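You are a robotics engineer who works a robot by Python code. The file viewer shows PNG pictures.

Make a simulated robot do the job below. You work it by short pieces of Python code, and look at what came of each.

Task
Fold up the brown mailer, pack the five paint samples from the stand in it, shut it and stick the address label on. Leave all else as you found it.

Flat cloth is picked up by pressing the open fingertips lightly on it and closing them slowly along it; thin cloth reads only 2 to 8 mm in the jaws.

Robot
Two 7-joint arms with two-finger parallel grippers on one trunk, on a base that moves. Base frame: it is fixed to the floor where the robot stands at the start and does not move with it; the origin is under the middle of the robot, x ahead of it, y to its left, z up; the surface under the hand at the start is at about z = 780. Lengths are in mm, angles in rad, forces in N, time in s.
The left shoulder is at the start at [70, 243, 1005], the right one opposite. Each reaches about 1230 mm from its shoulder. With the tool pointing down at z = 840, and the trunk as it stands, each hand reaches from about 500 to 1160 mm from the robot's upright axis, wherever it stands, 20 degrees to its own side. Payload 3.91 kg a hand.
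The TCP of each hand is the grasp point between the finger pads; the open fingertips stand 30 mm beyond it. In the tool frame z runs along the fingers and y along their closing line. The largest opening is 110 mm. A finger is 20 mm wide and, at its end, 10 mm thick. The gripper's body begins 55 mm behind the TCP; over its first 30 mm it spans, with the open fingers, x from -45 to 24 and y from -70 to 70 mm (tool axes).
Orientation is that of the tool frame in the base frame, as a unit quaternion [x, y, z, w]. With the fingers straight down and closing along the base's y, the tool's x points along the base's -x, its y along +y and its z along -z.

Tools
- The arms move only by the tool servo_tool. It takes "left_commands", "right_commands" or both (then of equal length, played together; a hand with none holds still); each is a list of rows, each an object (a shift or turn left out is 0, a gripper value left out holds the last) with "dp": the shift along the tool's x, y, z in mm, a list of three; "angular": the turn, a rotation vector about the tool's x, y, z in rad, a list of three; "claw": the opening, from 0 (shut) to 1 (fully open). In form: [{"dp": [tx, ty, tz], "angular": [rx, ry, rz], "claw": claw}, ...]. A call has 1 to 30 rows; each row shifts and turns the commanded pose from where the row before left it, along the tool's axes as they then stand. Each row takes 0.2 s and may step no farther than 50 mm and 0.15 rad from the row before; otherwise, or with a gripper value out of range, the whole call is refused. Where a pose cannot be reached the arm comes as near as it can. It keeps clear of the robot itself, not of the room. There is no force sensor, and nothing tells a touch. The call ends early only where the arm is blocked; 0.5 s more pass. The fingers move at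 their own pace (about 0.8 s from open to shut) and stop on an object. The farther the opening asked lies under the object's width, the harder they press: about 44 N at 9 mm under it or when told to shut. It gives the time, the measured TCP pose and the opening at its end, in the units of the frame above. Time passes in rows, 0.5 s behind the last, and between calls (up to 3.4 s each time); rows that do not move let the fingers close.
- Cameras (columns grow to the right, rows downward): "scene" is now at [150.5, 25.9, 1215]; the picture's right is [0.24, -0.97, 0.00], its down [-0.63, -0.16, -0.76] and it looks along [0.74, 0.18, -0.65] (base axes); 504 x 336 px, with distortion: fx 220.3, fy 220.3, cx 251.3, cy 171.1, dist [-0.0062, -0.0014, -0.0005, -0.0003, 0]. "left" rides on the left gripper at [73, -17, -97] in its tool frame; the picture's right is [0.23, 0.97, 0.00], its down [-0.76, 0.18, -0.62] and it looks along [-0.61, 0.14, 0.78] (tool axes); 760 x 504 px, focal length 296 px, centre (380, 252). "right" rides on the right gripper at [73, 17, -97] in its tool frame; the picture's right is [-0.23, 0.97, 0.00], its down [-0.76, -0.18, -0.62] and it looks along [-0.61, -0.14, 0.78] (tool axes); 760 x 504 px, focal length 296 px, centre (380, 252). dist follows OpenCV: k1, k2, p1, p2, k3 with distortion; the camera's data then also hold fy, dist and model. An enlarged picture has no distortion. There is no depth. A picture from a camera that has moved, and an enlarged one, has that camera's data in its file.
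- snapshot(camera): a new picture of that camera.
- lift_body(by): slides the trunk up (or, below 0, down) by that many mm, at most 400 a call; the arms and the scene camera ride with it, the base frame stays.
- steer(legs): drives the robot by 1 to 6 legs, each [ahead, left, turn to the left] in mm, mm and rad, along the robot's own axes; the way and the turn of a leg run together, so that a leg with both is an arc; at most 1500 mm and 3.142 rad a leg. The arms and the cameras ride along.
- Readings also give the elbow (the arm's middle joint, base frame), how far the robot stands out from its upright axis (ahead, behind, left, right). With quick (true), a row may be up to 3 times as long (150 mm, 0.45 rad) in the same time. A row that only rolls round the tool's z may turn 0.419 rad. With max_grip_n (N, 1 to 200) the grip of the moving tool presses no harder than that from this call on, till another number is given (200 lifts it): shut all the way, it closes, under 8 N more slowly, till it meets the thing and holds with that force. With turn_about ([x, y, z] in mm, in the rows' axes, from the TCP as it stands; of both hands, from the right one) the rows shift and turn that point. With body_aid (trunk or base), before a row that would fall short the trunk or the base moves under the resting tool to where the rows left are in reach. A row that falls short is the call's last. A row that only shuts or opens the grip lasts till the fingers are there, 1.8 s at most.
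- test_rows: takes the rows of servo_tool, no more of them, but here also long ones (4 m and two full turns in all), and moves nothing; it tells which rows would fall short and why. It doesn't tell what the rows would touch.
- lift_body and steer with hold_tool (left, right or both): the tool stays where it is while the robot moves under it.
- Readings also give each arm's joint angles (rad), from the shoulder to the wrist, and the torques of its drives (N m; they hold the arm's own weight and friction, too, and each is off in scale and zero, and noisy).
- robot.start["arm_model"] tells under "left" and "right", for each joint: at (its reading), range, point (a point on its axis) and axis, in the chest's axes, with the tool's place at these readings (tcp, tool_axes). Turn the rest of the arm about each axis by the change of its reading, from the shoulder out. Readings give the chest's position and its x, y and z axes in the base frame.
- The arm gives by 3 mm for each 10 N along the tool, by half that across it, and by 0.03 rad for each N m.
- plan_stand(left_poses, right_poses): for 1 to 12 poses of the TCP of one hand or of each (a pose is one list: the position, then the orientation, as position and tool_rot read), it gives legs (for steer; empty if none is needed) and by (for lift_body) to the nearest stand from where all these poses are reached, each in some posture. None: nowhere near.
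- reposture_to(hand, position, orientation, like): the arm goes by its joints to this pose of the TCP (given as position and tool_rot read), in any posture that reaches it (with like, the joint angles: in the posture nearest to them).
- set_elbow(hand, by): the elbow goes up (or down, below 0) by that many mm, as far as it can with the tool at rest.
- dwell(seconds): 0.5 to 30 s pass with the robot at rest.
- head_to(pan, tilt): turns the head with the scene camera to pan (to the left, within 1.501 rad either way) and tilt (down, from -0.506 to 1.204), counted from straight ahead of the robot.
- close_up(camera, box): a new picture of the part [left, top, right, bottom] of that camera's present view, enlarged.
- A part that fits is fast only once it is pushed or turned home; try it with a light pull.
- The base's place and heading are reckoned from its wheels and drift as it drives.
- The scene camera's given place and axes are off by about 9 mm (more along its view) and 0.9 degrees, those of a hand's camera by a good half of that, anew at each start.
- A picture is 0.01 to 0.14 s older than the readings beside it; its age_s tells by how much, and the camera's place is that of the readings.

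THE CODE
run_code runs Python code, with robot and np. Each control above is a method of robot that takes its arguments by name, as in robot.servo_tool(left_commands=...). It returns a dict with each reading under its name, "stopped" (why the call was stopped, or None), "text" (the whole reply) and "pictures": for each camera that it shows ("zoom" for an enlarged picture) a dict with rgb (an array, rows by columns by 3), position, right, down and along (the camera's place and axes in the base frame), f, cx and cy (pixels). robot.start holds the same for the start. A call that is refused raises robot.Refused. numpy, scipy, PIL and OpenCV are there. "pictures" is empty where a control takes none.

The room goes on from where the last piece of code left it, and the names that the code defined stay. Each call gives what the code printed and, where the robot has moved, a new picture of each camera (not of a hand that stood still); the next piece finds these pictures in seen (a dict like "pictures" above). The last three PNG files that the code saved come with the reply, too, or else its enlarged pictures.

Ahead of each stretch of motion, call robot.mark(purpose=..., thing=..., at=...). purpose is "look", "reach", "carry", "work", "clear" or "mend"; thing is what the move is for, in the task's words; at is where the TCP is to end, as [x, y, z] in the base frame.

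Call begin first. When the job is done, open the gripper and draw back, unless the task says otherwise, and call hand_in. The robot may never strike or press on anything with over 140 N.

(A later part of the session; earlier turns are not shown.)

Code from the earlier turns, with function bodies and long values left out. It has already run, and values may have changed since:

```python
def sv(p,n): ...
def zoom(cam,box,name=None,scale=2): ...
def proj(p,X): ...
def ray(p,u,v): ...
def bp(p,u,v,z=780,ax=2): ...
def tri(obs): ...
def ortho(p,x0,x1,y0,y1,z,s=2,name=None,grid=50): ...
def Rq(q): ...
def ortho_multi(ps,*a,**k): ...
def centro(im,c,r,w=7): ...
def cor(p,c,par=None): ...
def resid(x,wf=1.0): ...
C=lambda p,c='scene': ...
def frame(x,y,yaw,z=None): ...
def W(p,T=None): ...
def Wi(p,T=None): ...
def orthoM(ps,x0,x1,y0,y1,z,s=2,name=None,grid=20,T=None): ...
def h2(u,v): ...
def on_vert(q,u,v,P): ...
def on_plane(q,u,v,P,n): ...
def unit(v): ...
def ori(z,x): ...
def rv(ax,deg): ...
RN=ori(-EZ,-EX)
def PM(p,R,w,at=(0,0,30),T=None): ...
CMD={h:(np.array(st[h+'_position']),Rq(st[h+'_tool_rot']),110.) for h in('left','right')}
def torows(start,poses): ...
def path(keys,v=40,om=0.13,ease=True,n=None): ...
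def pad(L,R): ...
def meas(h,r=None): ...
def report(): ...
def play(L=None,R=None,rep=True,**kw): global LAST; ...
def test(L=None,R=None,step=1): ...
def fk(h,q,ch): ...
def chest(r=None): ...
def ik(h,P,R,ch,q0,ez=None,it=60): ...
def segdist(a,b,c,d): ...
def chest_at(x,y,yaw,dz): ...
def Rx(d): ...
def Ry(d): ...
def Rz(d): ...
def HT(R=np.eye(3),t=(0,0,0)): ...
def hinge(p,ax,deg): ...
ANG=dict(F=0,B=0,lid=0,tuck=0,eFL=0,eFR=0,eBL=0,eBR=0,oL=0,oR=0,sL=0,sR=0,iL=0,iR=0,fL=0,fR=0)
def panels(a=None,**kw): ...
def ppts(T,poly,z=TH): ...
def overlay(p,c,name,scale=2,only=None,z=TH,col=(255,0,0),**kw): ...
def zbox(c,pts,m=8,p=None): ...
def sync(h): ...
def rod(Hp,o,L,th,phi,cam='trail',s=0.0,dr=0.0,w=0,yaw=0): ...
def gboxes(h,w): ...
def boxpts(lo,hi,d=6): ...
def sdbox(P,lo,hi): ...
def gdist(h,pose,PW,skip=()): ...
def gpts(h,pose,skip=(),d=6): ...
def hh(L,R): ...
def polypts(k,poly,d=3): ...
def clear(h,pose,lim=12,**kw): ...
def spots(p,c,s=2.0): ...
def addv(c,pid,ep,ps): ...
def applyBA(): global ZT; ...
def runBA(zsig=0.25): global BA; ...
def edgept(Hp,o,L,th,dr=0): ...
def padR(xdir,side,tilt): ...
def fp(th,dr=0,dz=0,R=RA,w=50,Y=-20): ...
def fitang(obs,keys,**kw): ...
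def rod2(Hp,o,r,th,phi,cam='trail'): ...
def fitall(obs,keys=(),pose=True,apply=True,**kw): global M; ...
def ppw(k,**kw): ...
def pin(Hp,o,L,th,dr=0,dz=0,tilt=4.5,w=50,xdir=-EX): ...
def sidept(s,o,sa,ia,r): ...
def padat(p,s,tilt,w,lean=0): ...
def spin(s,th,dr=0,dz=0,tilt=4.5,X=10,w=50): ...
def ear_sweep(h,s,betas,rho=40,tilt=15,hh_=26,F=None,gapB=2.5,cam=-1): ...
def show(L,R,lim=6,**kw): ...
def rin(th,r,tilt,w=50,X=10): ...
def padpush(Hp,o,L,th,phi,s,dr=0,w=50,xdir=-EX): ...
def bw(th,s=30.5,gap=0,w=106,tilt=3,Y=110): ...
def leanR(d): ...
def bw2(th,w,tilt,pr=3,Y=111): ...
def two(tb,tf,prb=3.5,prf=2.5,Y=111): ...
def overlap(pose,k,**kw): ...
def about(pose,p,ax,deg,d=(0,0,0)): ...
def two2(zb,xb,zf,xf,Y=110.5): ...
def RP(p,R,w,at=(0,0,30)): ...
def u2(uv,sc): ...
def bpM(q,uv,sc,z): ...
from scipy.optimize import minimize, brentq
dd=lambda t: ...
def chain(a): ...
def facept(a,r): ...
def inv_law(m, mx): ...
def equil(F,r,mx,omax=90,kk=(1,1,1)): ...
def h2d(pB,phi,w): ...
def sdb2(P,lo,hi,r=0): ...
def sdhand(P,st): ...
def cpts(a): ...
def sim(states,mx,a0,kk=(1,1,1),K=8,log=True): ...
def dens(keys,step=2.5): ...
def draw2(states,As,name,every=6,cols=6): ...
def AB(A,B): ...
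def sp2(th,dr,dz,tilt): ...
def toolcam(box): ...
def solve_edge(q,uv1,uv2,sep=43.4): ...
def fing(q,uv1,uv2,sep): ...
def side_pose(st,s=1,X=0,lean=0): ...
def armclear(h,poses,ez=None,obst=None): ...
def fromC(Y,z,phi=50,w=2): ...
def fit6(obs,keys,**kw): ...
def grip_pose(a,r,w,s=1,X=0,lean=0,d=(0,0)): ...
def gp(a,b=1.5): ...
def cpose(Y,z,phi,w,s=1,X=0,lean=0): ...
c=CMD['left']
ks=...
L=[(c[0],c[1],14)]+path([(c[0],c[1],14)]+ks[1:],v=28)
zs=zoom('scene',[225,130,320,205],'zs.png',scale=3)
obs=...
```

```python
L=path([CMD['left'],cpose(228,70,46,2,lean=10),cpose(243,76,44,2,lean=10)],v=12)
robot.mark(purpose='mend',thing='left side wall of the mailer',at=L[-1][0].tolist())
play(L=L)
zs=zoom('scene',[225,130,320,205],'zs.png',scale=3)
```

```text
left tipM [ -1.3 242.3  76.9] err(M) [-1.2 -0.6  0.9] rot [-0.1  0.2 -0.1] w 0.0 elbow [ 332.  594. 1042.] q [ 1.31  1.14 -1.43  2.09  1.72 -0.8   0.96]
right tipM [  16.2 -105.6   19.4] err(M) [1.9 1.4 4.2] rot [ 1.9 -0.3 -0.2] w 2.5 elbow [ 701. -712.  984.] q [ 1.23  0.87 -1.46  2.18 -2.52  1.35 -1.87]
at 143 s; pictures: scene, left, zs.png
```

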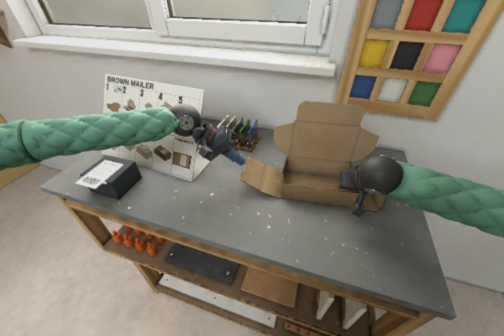

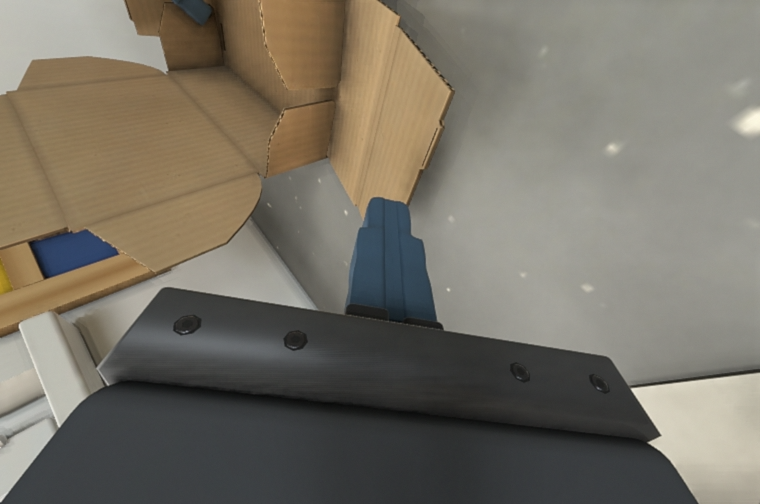

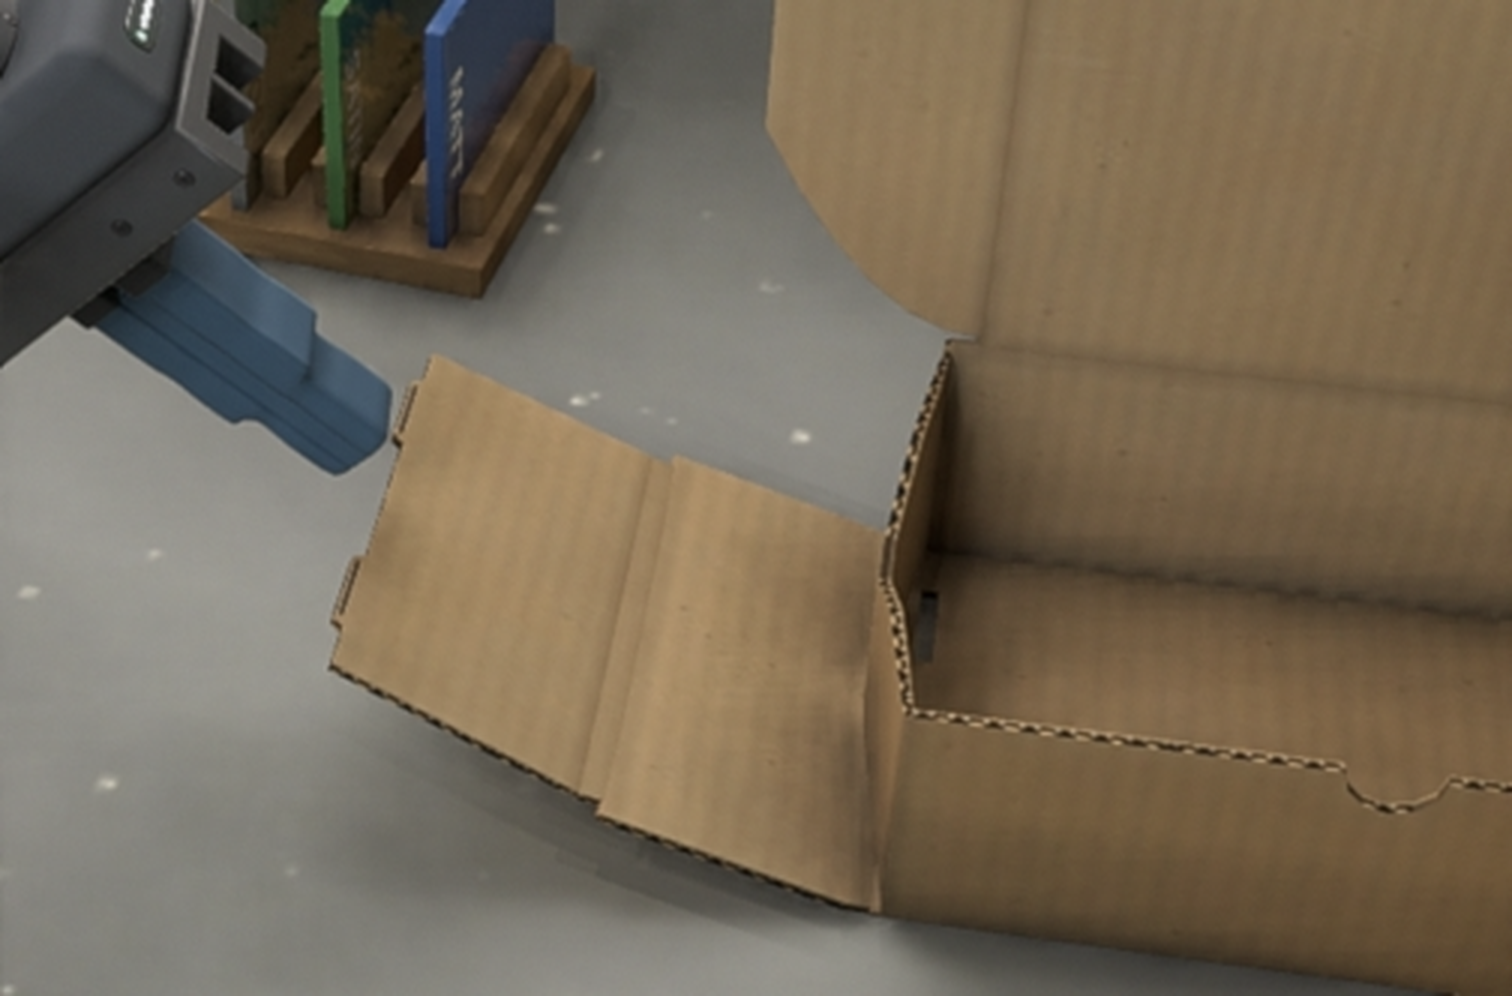

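```python
obs=[(zs,'scene','oL',(-68,176.2,2.8),(599,813),3),(zs,'scene','oL',(68,176.2,2.8),(675,456),3),(zs,'scene','oL',(-68,108.5,1.4),(874,910),3),(zs,'scene','iL',(-61,248.6,2.8),(331,664),3),(zs,'scene','iL',(61,248.6,2.8),(433,354),3),(zs,'scene','F',(-133,105.4,1.4),(909,713),3),(zs,'scene','eFL',(-117,166.5,1.4),(887,583),3),(zs,'scene','B',(133,105.4,1.4),(949,344),3),(zs,'scene','eBL',(117,166.5,1.4),(888,537),3)]
fitall(obs,keys=['oL','iL','F','B','eFL','eBL'],oL=18,sL=0,iL=10); ANG['sL']=0
def fromT(Y,z,phi,w=0): return (Y-w/2*np.cos(np.radians(phi)),z+w/2*np.sin(np.radians(phi)),phi,w)
KR3=[fromT(243,76,44),fromT(260,58,45),fromC(250,43,47,0),fromC(236,45,49,0),fromC(226,62,50,0),fromC(212,64,50,0),fromC(196,50,50,0),fromC(180,33,50,0),fromC(167,31,50,0),fromC(157.5,41,50,0),fromC(145.5,52,50,0),fromC(131,60,50,0),fromT(119,62,48),fromT(114,71,43),fromT(110,77,35),fromT(105.3,78.2,25)]
S=dens(KR3)
def sim2(states,rest,a0,kk,K=8):
    a=np.array(a0,float); out=[]; kk=np.array(kk); rest=np.array(rest,float)
    for st in states:
        def E(a):
            Pp=cpts(a); pen=max(0,1.4-sdhand(Pp,st).min())
            return (kk*0.5*(a-rest)**2).sum()+K*57*pen**2+max(0,a[0]-90)**2*30+max(0,-a[0])**2*30
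        a=minimize(E,a,method='Nelder-Mead',options=dict(xatol=0.05,fatol=0.05,initial_simplex=np.vstack([a,a+np.eye(3)*2]))).x; out.append(a.copy())
    return np.array(out)
a0=(ANG['oL'],0,ANG['iL'])
As=sim2(S,a0,a0,(1.3,4,0.7)); draw2(S,As,'sim.png',every=5)
```

```text
shift [ 0.51  0.29 -0.43] {'oL': 16.7, 'iL': 9.3, 'F': 88.3, 'B': 88.2, 'eFL': 82.5, 'eBL': 81.7} res [ 0.6  0.3  0.6  0.  -1.3  0.3  0.4  0.2  0.1  0.1 -0.2 -0.2  0.  -1.4 -0.7  0.6  0.1 -0.3]
M [877.9 -80.4] 15.55
at 143 s; pictures: sim.png
```

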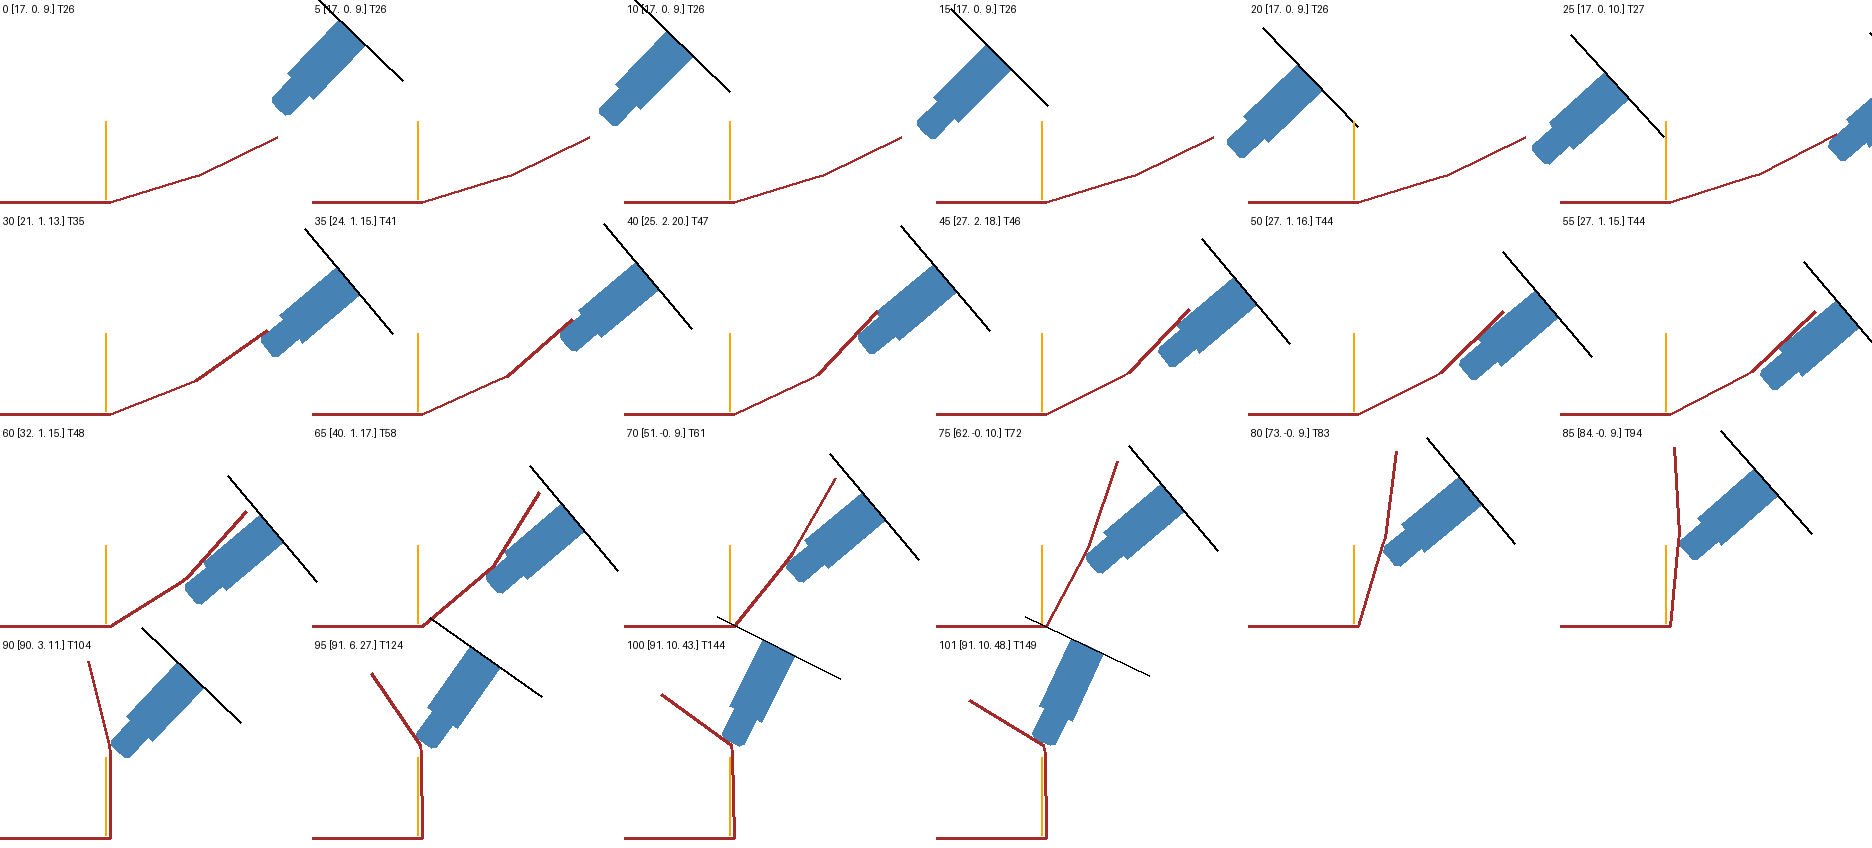

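```python
KR3=[fromT(243,76,44),fromT(259,58,45),fromC(249,43,47,0),fromC(236,46,49,0),fromC(227,66,50,0),fromC(215,79,50,0),fromC(200,71,50,0),fromC(184,50,50,0),fromC(168,38,50,0),fromC(158,44,50,0),fromC(146,53,50,0),fromC(131,61,50,0),fromT(119.5,63,48),fromT(114.5,71.5,43),fromT(110.5,77.5,35),fromT(106,79,25)]
S=dens(KR3); As=sim2(S,a0,a0,(1.3,4,0.7)); draw2(S,As,'sim.png',every=5)
LE3=[10,12,13,13,13,13,13,11,9,7,5,3,1,0,0,0]
KP=[side_pose(k,lean=l) for k,l in zip(KR3,LE3)]
L=path([CMD['left']]+KP[1:],v=15,om=0.11)
print(len(L),[a[:2] for a in armclear('left',L,ez=1020)])
robot.mark(purpose='work',thing='left side wall of the mailer',at=L[-1][0].tolist())
play(L=L)
zs=zoom('scene',[255,135,320,200],'zs.png',scale=3); zl=zoom('left',[300,20,520,260],'zl.png')
```

```text
20 [(52, 24.9), (49, 16.7), (41, 11.6), (38, 13.2), (39, 14.6), (46, 20.6), (52, 27.6), (51, 31.7), (46, 31.0), (40, 27.5), (37, 25.1), (39, 25.6), (41, 26.8), (46, 29.0), (50, 36.3), (59, 50.8), (73, 74.2), (85, 98.2), (94, 123.9), (97, 136.4)]
left tipM [  0.3 109.   79.4] err(M) [0.2 2.6 0.6] rot [ 1.  -0.   0.3] w 0.0 elbow [ 512.  505. 1084.] q [ 1.51  0.78 -1.57  1.97  1.64 -1.14  1.24]
right tipM [  14.9 -107.8   19. ] err(M) [ 0.3 -1.1  3.7] rot [ 2.4 -0.4  0.6] w 3.8 elbow [ 698. -719.  986.] q [ 1.23  0.88 -1.46  2.18 -2.52  1.33 -1.88]
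at 148 s; pictures: scene, right, left, sim.png, zs.png, zl.png
```

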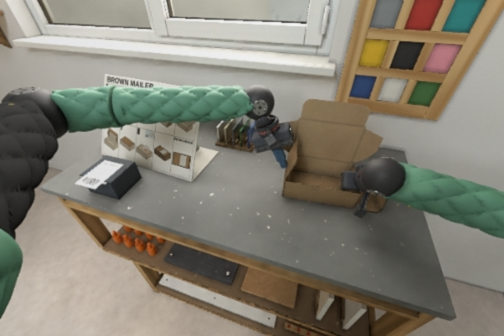

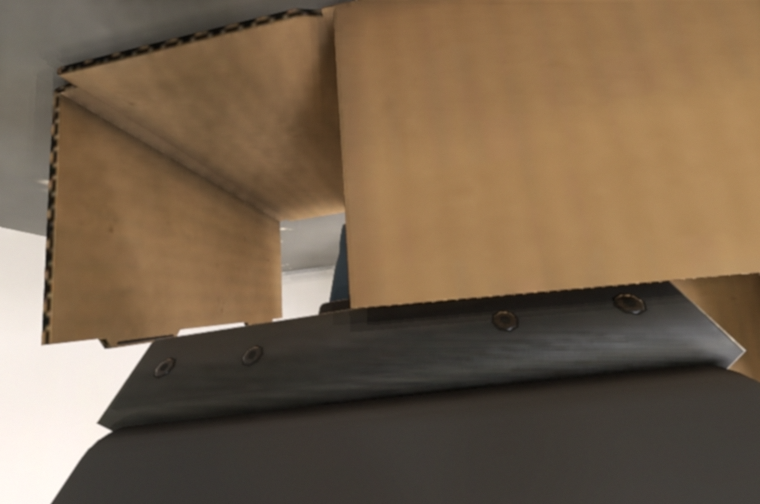

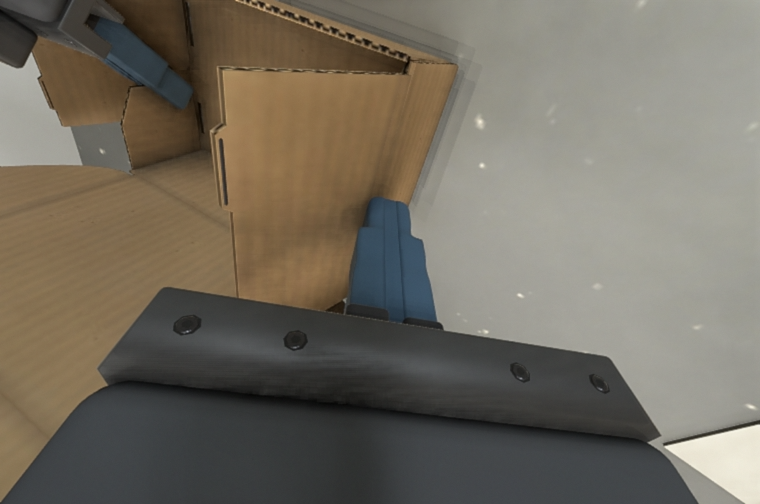

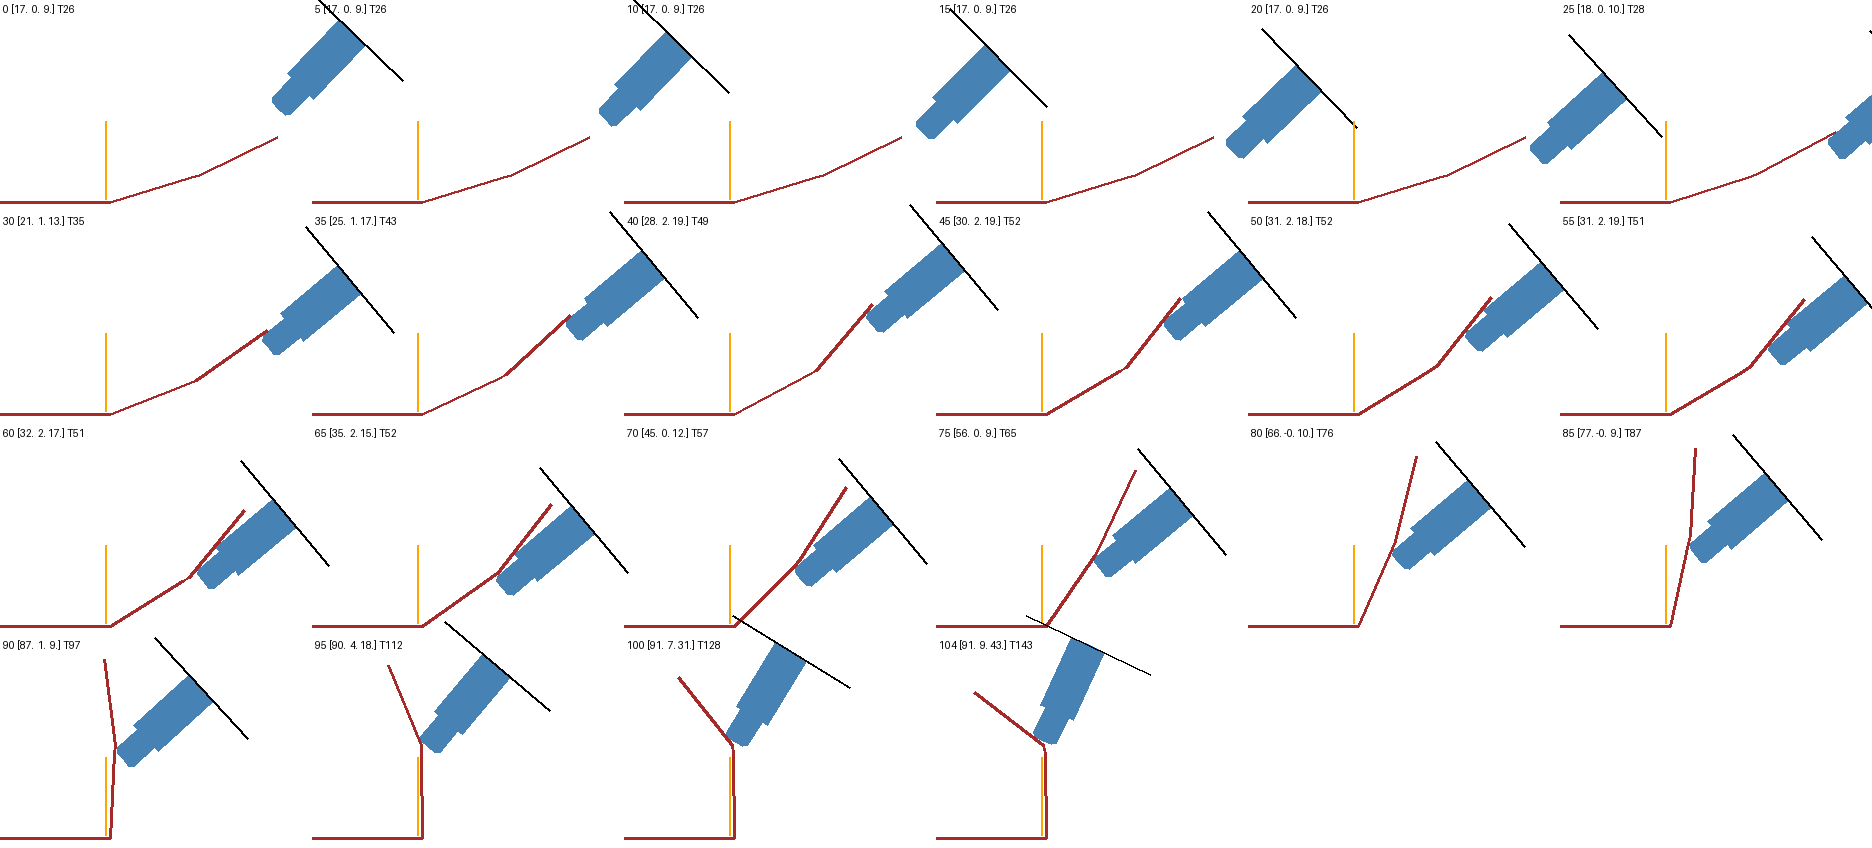

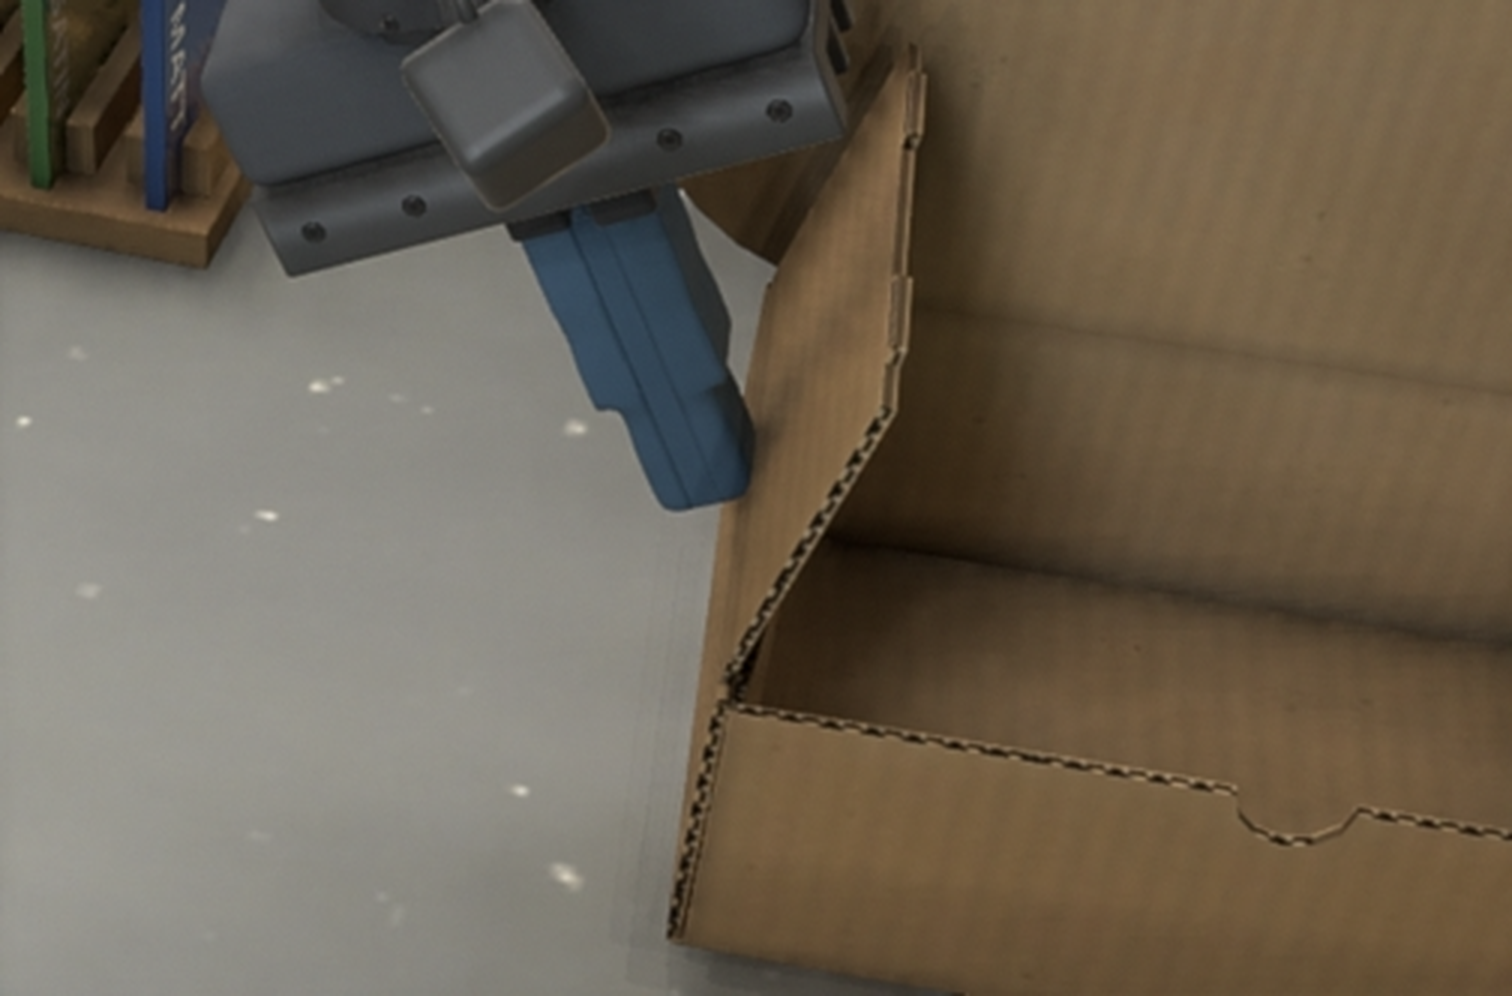

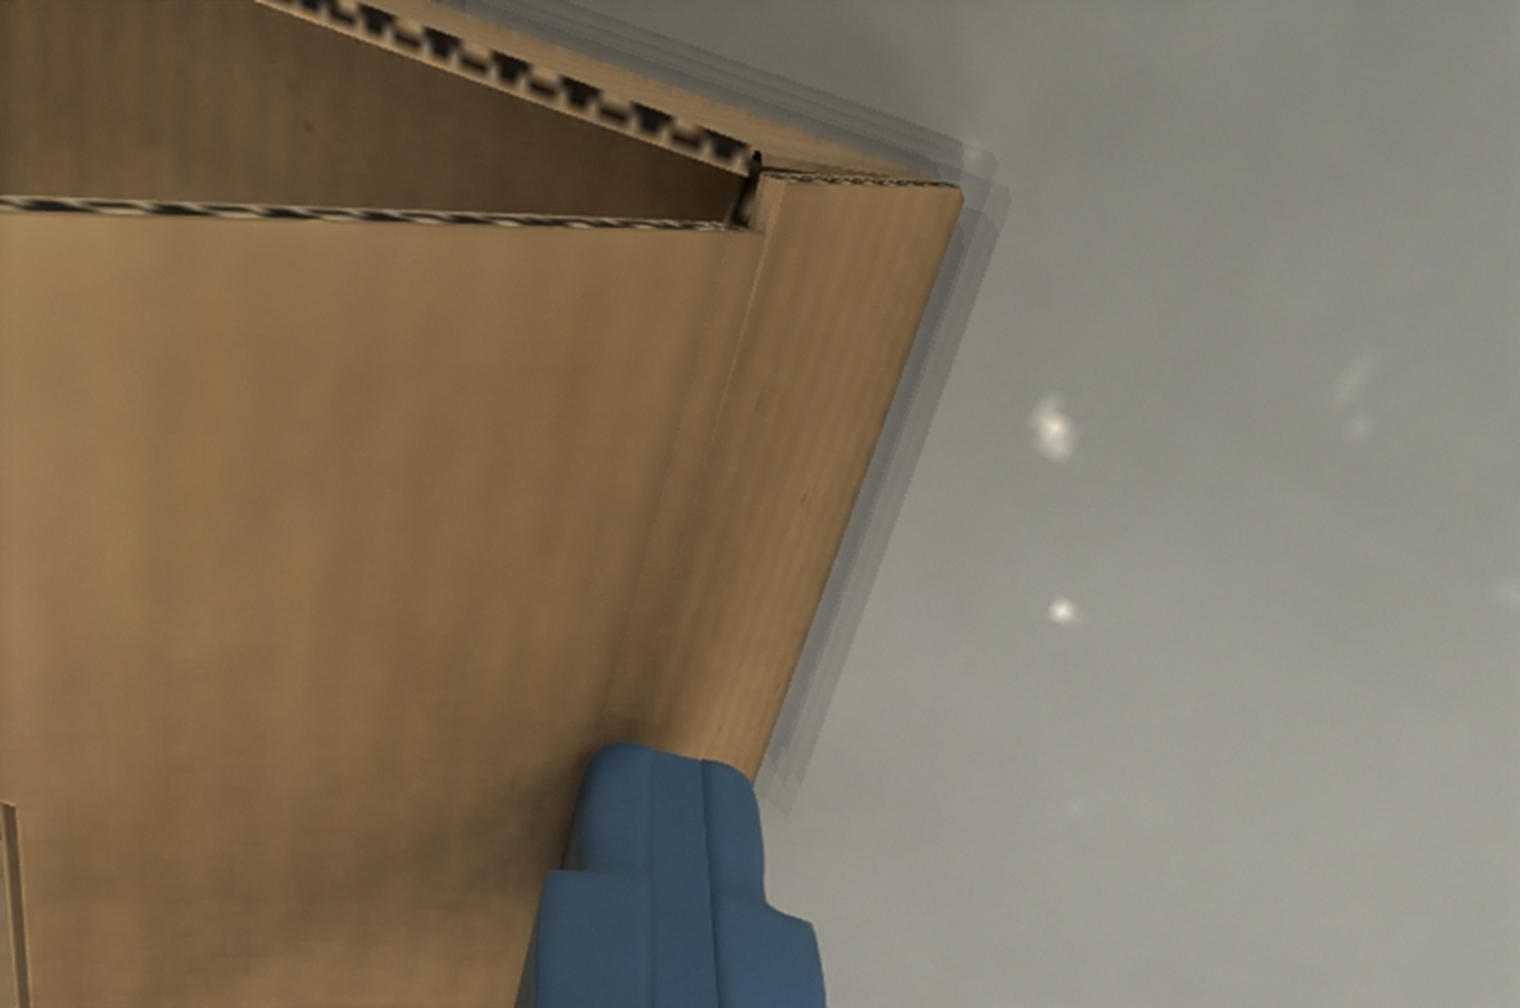

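```python
zs2=zoom('scene',[265,125,395,215],'zs2.png',scale=3)
obs=[(zs,'scene','F',(-133,105.4,1.4),(735,708),3),(zs,'scene','oL',(-68,108.5,1.4),(676,938),3),(zs,'scene','iL',(-61,248.6,1.4),(886,410),3),(zs,'scene','iL',(61,248.6,1.4),(913,45),3),(zs,'scene','oL',(-68,176.2,1.4),(722,706),3),(zs,'scene','F',(-133,13.5,1.4),(1236,790),3),(zs,'scene','F',(-133,-13.5,1.4),(1358,810),3),
(zl,'left','oL',(-68,176.2,0),(779,180),2),(zl,'left','oL',(-68,110,0),(958,188),2),(zl,'left','F',(-133,105.4,1.4),(752,165),2),(zl,'left','iL',(-63,183,1.4),(728,226),2)]
x=fit6(obs,['oL','sL','iL','F'],oL=90,sL=10,iL=25)
zr=zoom('left',[30,0,230,180],'zr.png')
```

```text
shift,yaw,roll [ 1.12 -4.2  -0.72  2.3 ] {'oL': 90.6, 'sL': 0.9, 'iL': 14.7, 'F': 88.7} res [ 0.4  0.2 -0.1  0.7  0.1 -0.1 -0.   0.   0.6 -0.7 -1.6 -0.3  3.1  0.4  0.5  0.   0.8 -0.6  0.1  0.2 -0.3  1.1]
at 148 s; pictures: zs2.png, zr.png
```

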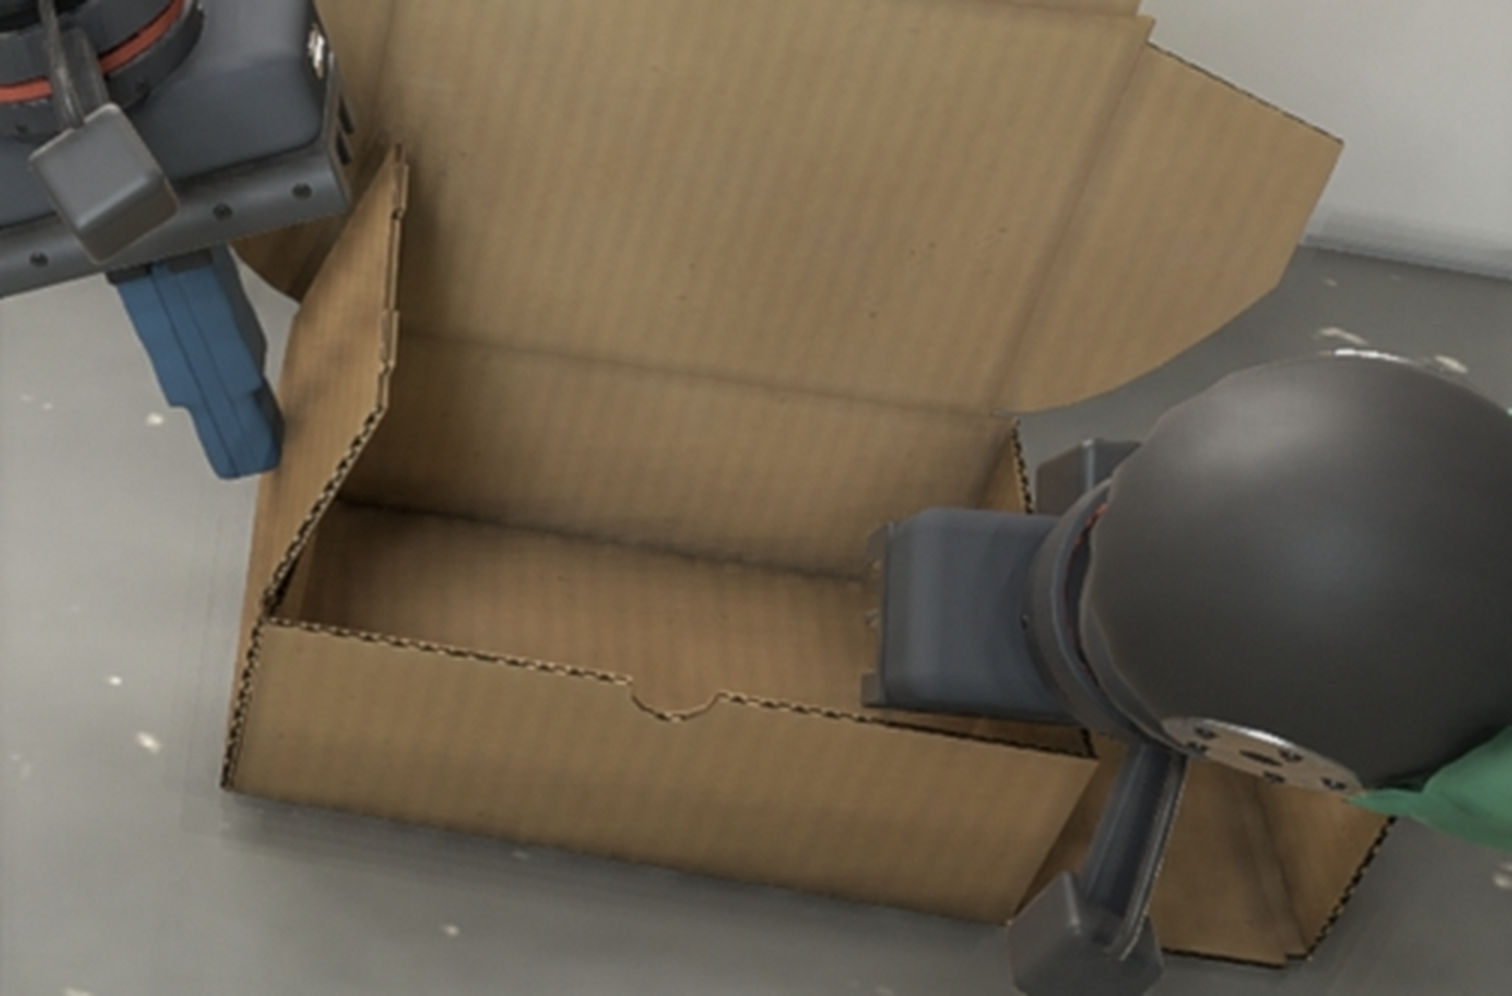

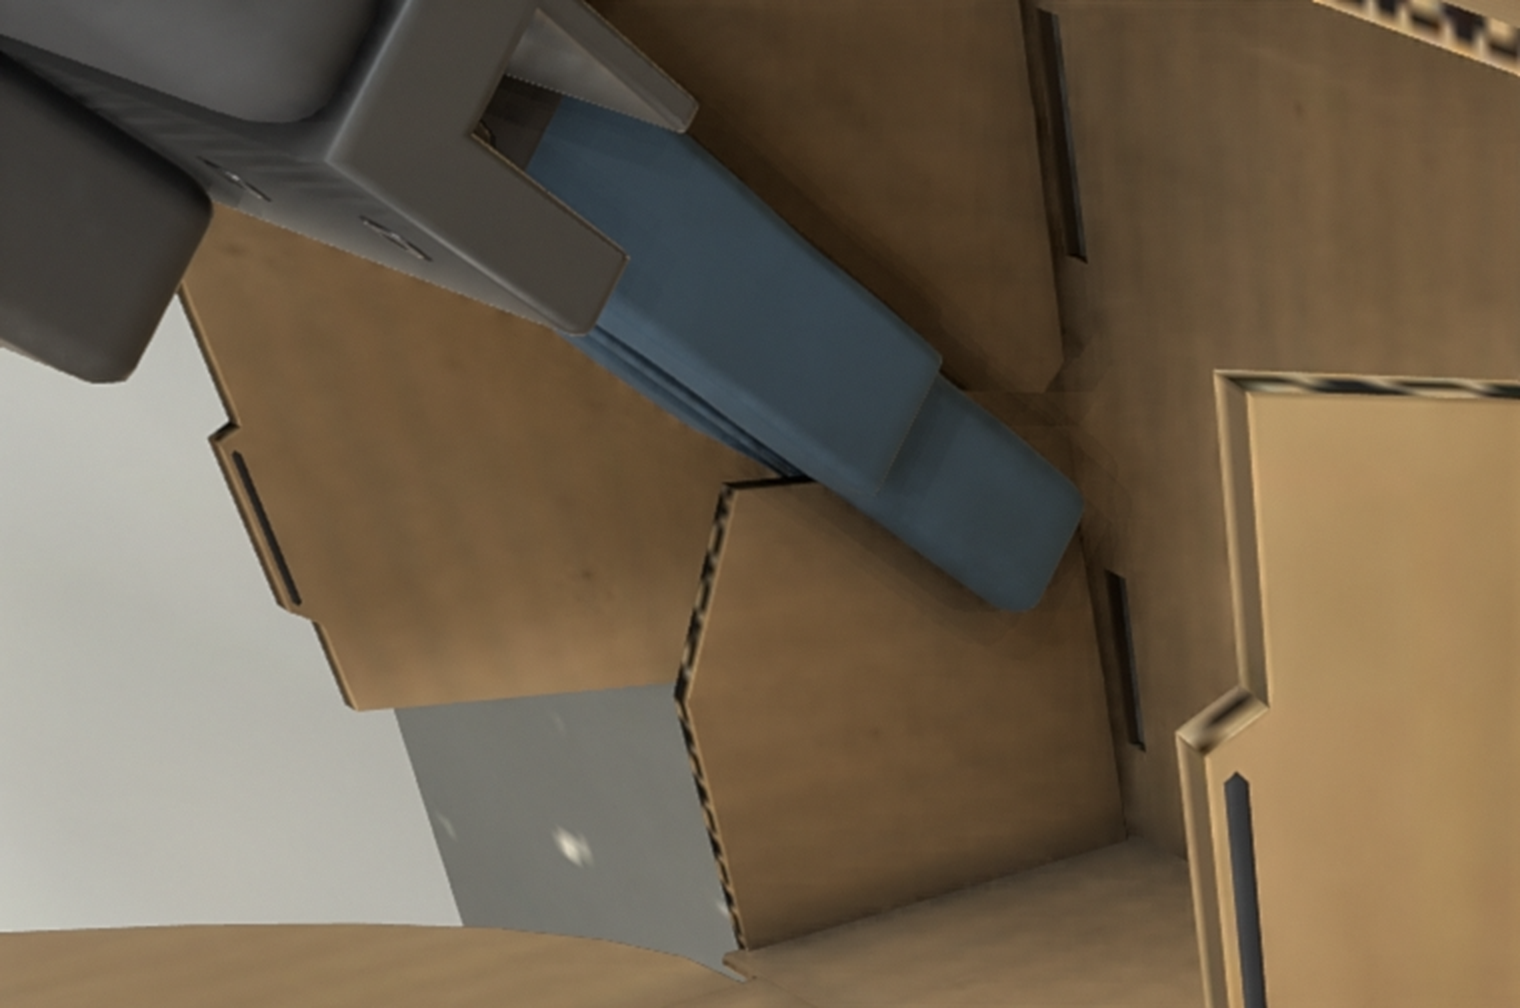

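```python
ks=[CMD['left']]+[side_pose(k) for k in[fromT(111,84,25),fromT(108.5,87,25),fromT(104.5,85,25),fromT(103.5,81,25),fromT(103,77.5,25)]]
L=path(ks,v=5)
robot.mark(purpose='work',thing='top fold of the left side wall',at=L[-1][0].tolist())
play(L=L)
zs=zoom('scene',[262,140,317,200],'zs.png',scale=3); zl=zoom('left',[300,20,520,260],'zl.png')
```

```text
left tipM [  0.5 100.7  81.6] err(M) [ 0.4 -2.3  4.1] rot [ 0.  -0.2  0. ] w 0.0 elbow [ 517.  505. 1077.] q [ 1.5   0.78 -1.56  1.97  1.64 -1.13  1.24]
right tipM [  13.7 -106.9   19.2] err(M) [-0.9  0.2  3.9] rot [ 2.  -0.6 -0.2] w 2.8 elbow [ 700. -710.  985.] q [ 1.23  0.87 -1.46  2.18 -2.53  1.35 -1.87]
at 149 s; pictures: scene, left, zs.png, zl.png
```

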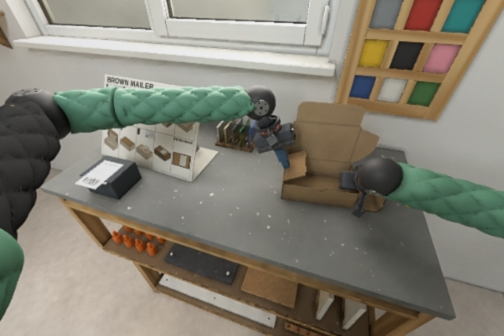

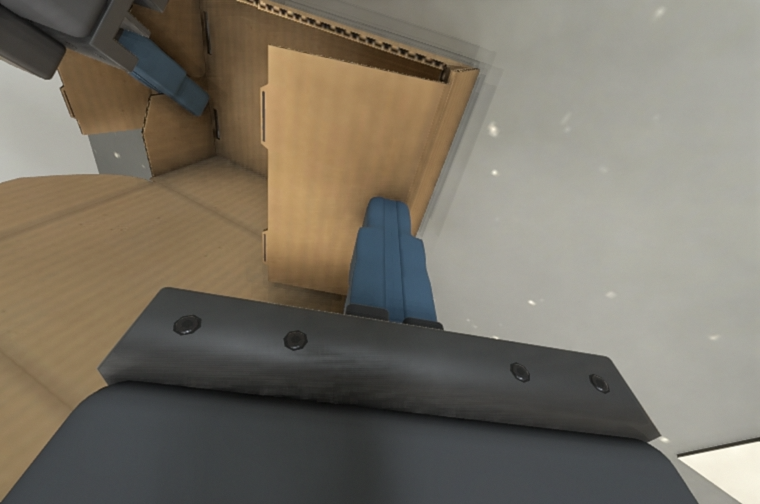

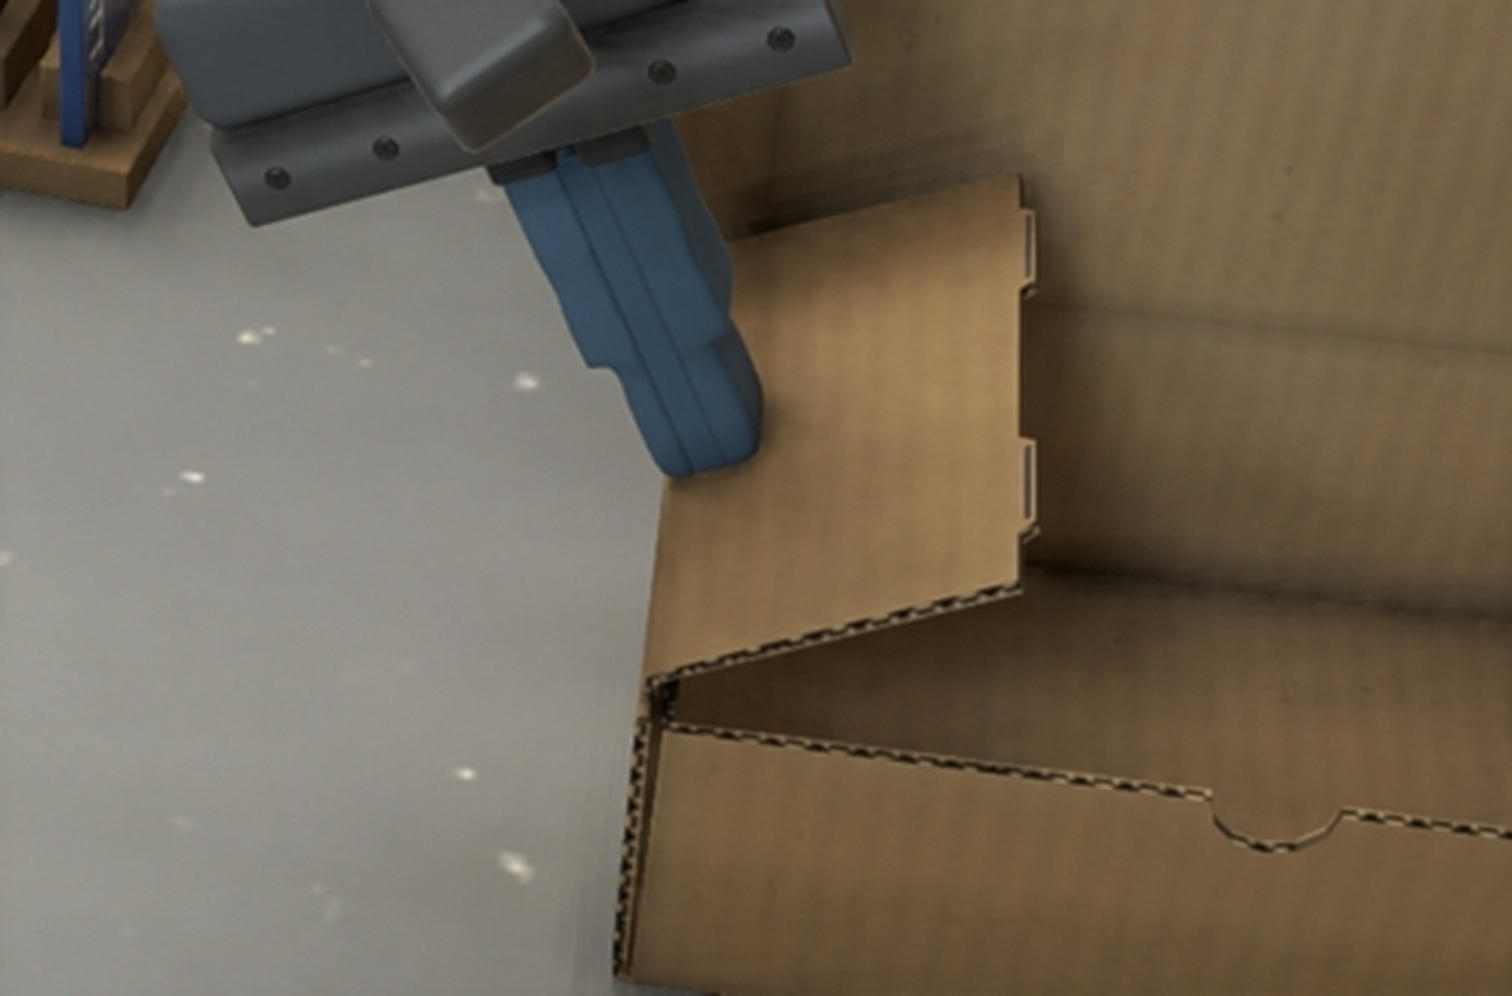

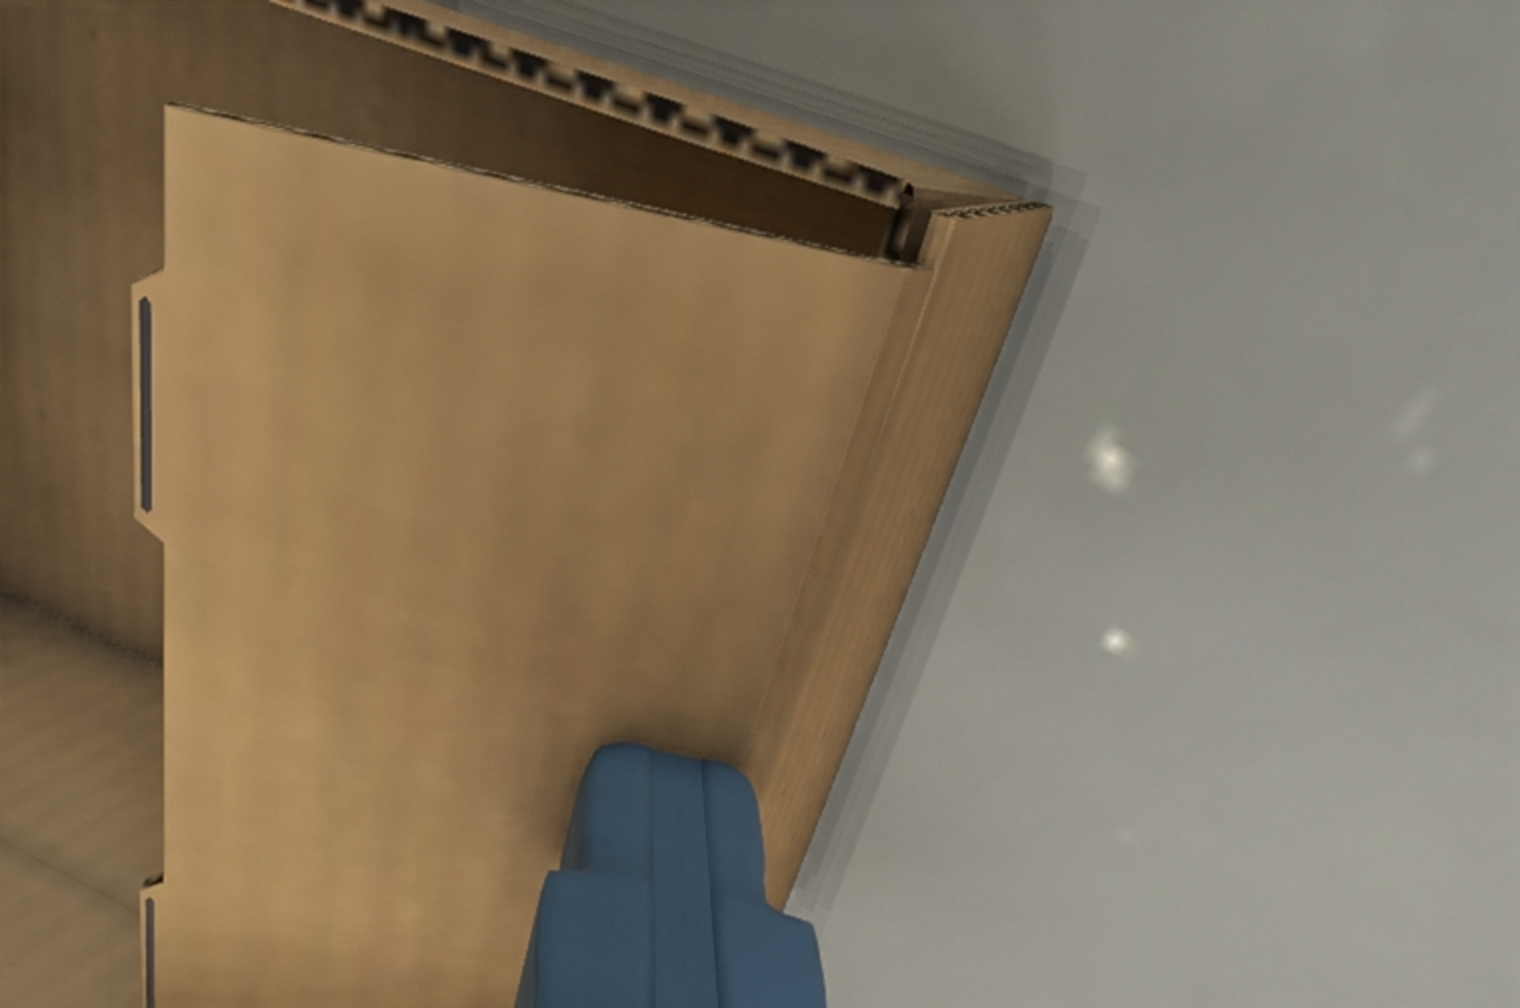

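```python
ks=[CMD['left']]+[side_pose(k) for k in[fromT(104,82.5,25),fromT(109,84.5,25),fromT(108,80.5,25),fromT(105.3,76,25)]]
L=path(ks,v=5,ease=False)
robot.mark(purpose='work',thing='top fold of the left side wall',at=L[-1][0].tolist())
play(L=L)
zs=zoom('scene',[262,140,317,200],'zs.png',scale=3); zl=zoom('left',[330,40,500,250],'zl.png')
```

```text
left tipM [ -0.8 103.4  81.5] err(M) [-0.9 -1.8  5.5] rot [-0.1 -0.2  0. ] w 0.0 elbow [ 512.  504. 1076.] q [ 1.5   0.78 -1.56  1.97  1.64 -1.13  1.23]
right tipM [  14.  -106.9   19.1] err(M) [-0.7  0.3  3.8] rot [ 2.  -0.6 -0.2] w 2.8 elbow [ 700. -710.  985.] q [ 1.23  0.87 -1.46  2.18 -2.53  1.35 -1.87]
at 150 s; pictures: scene, zs.png, zl.png
```

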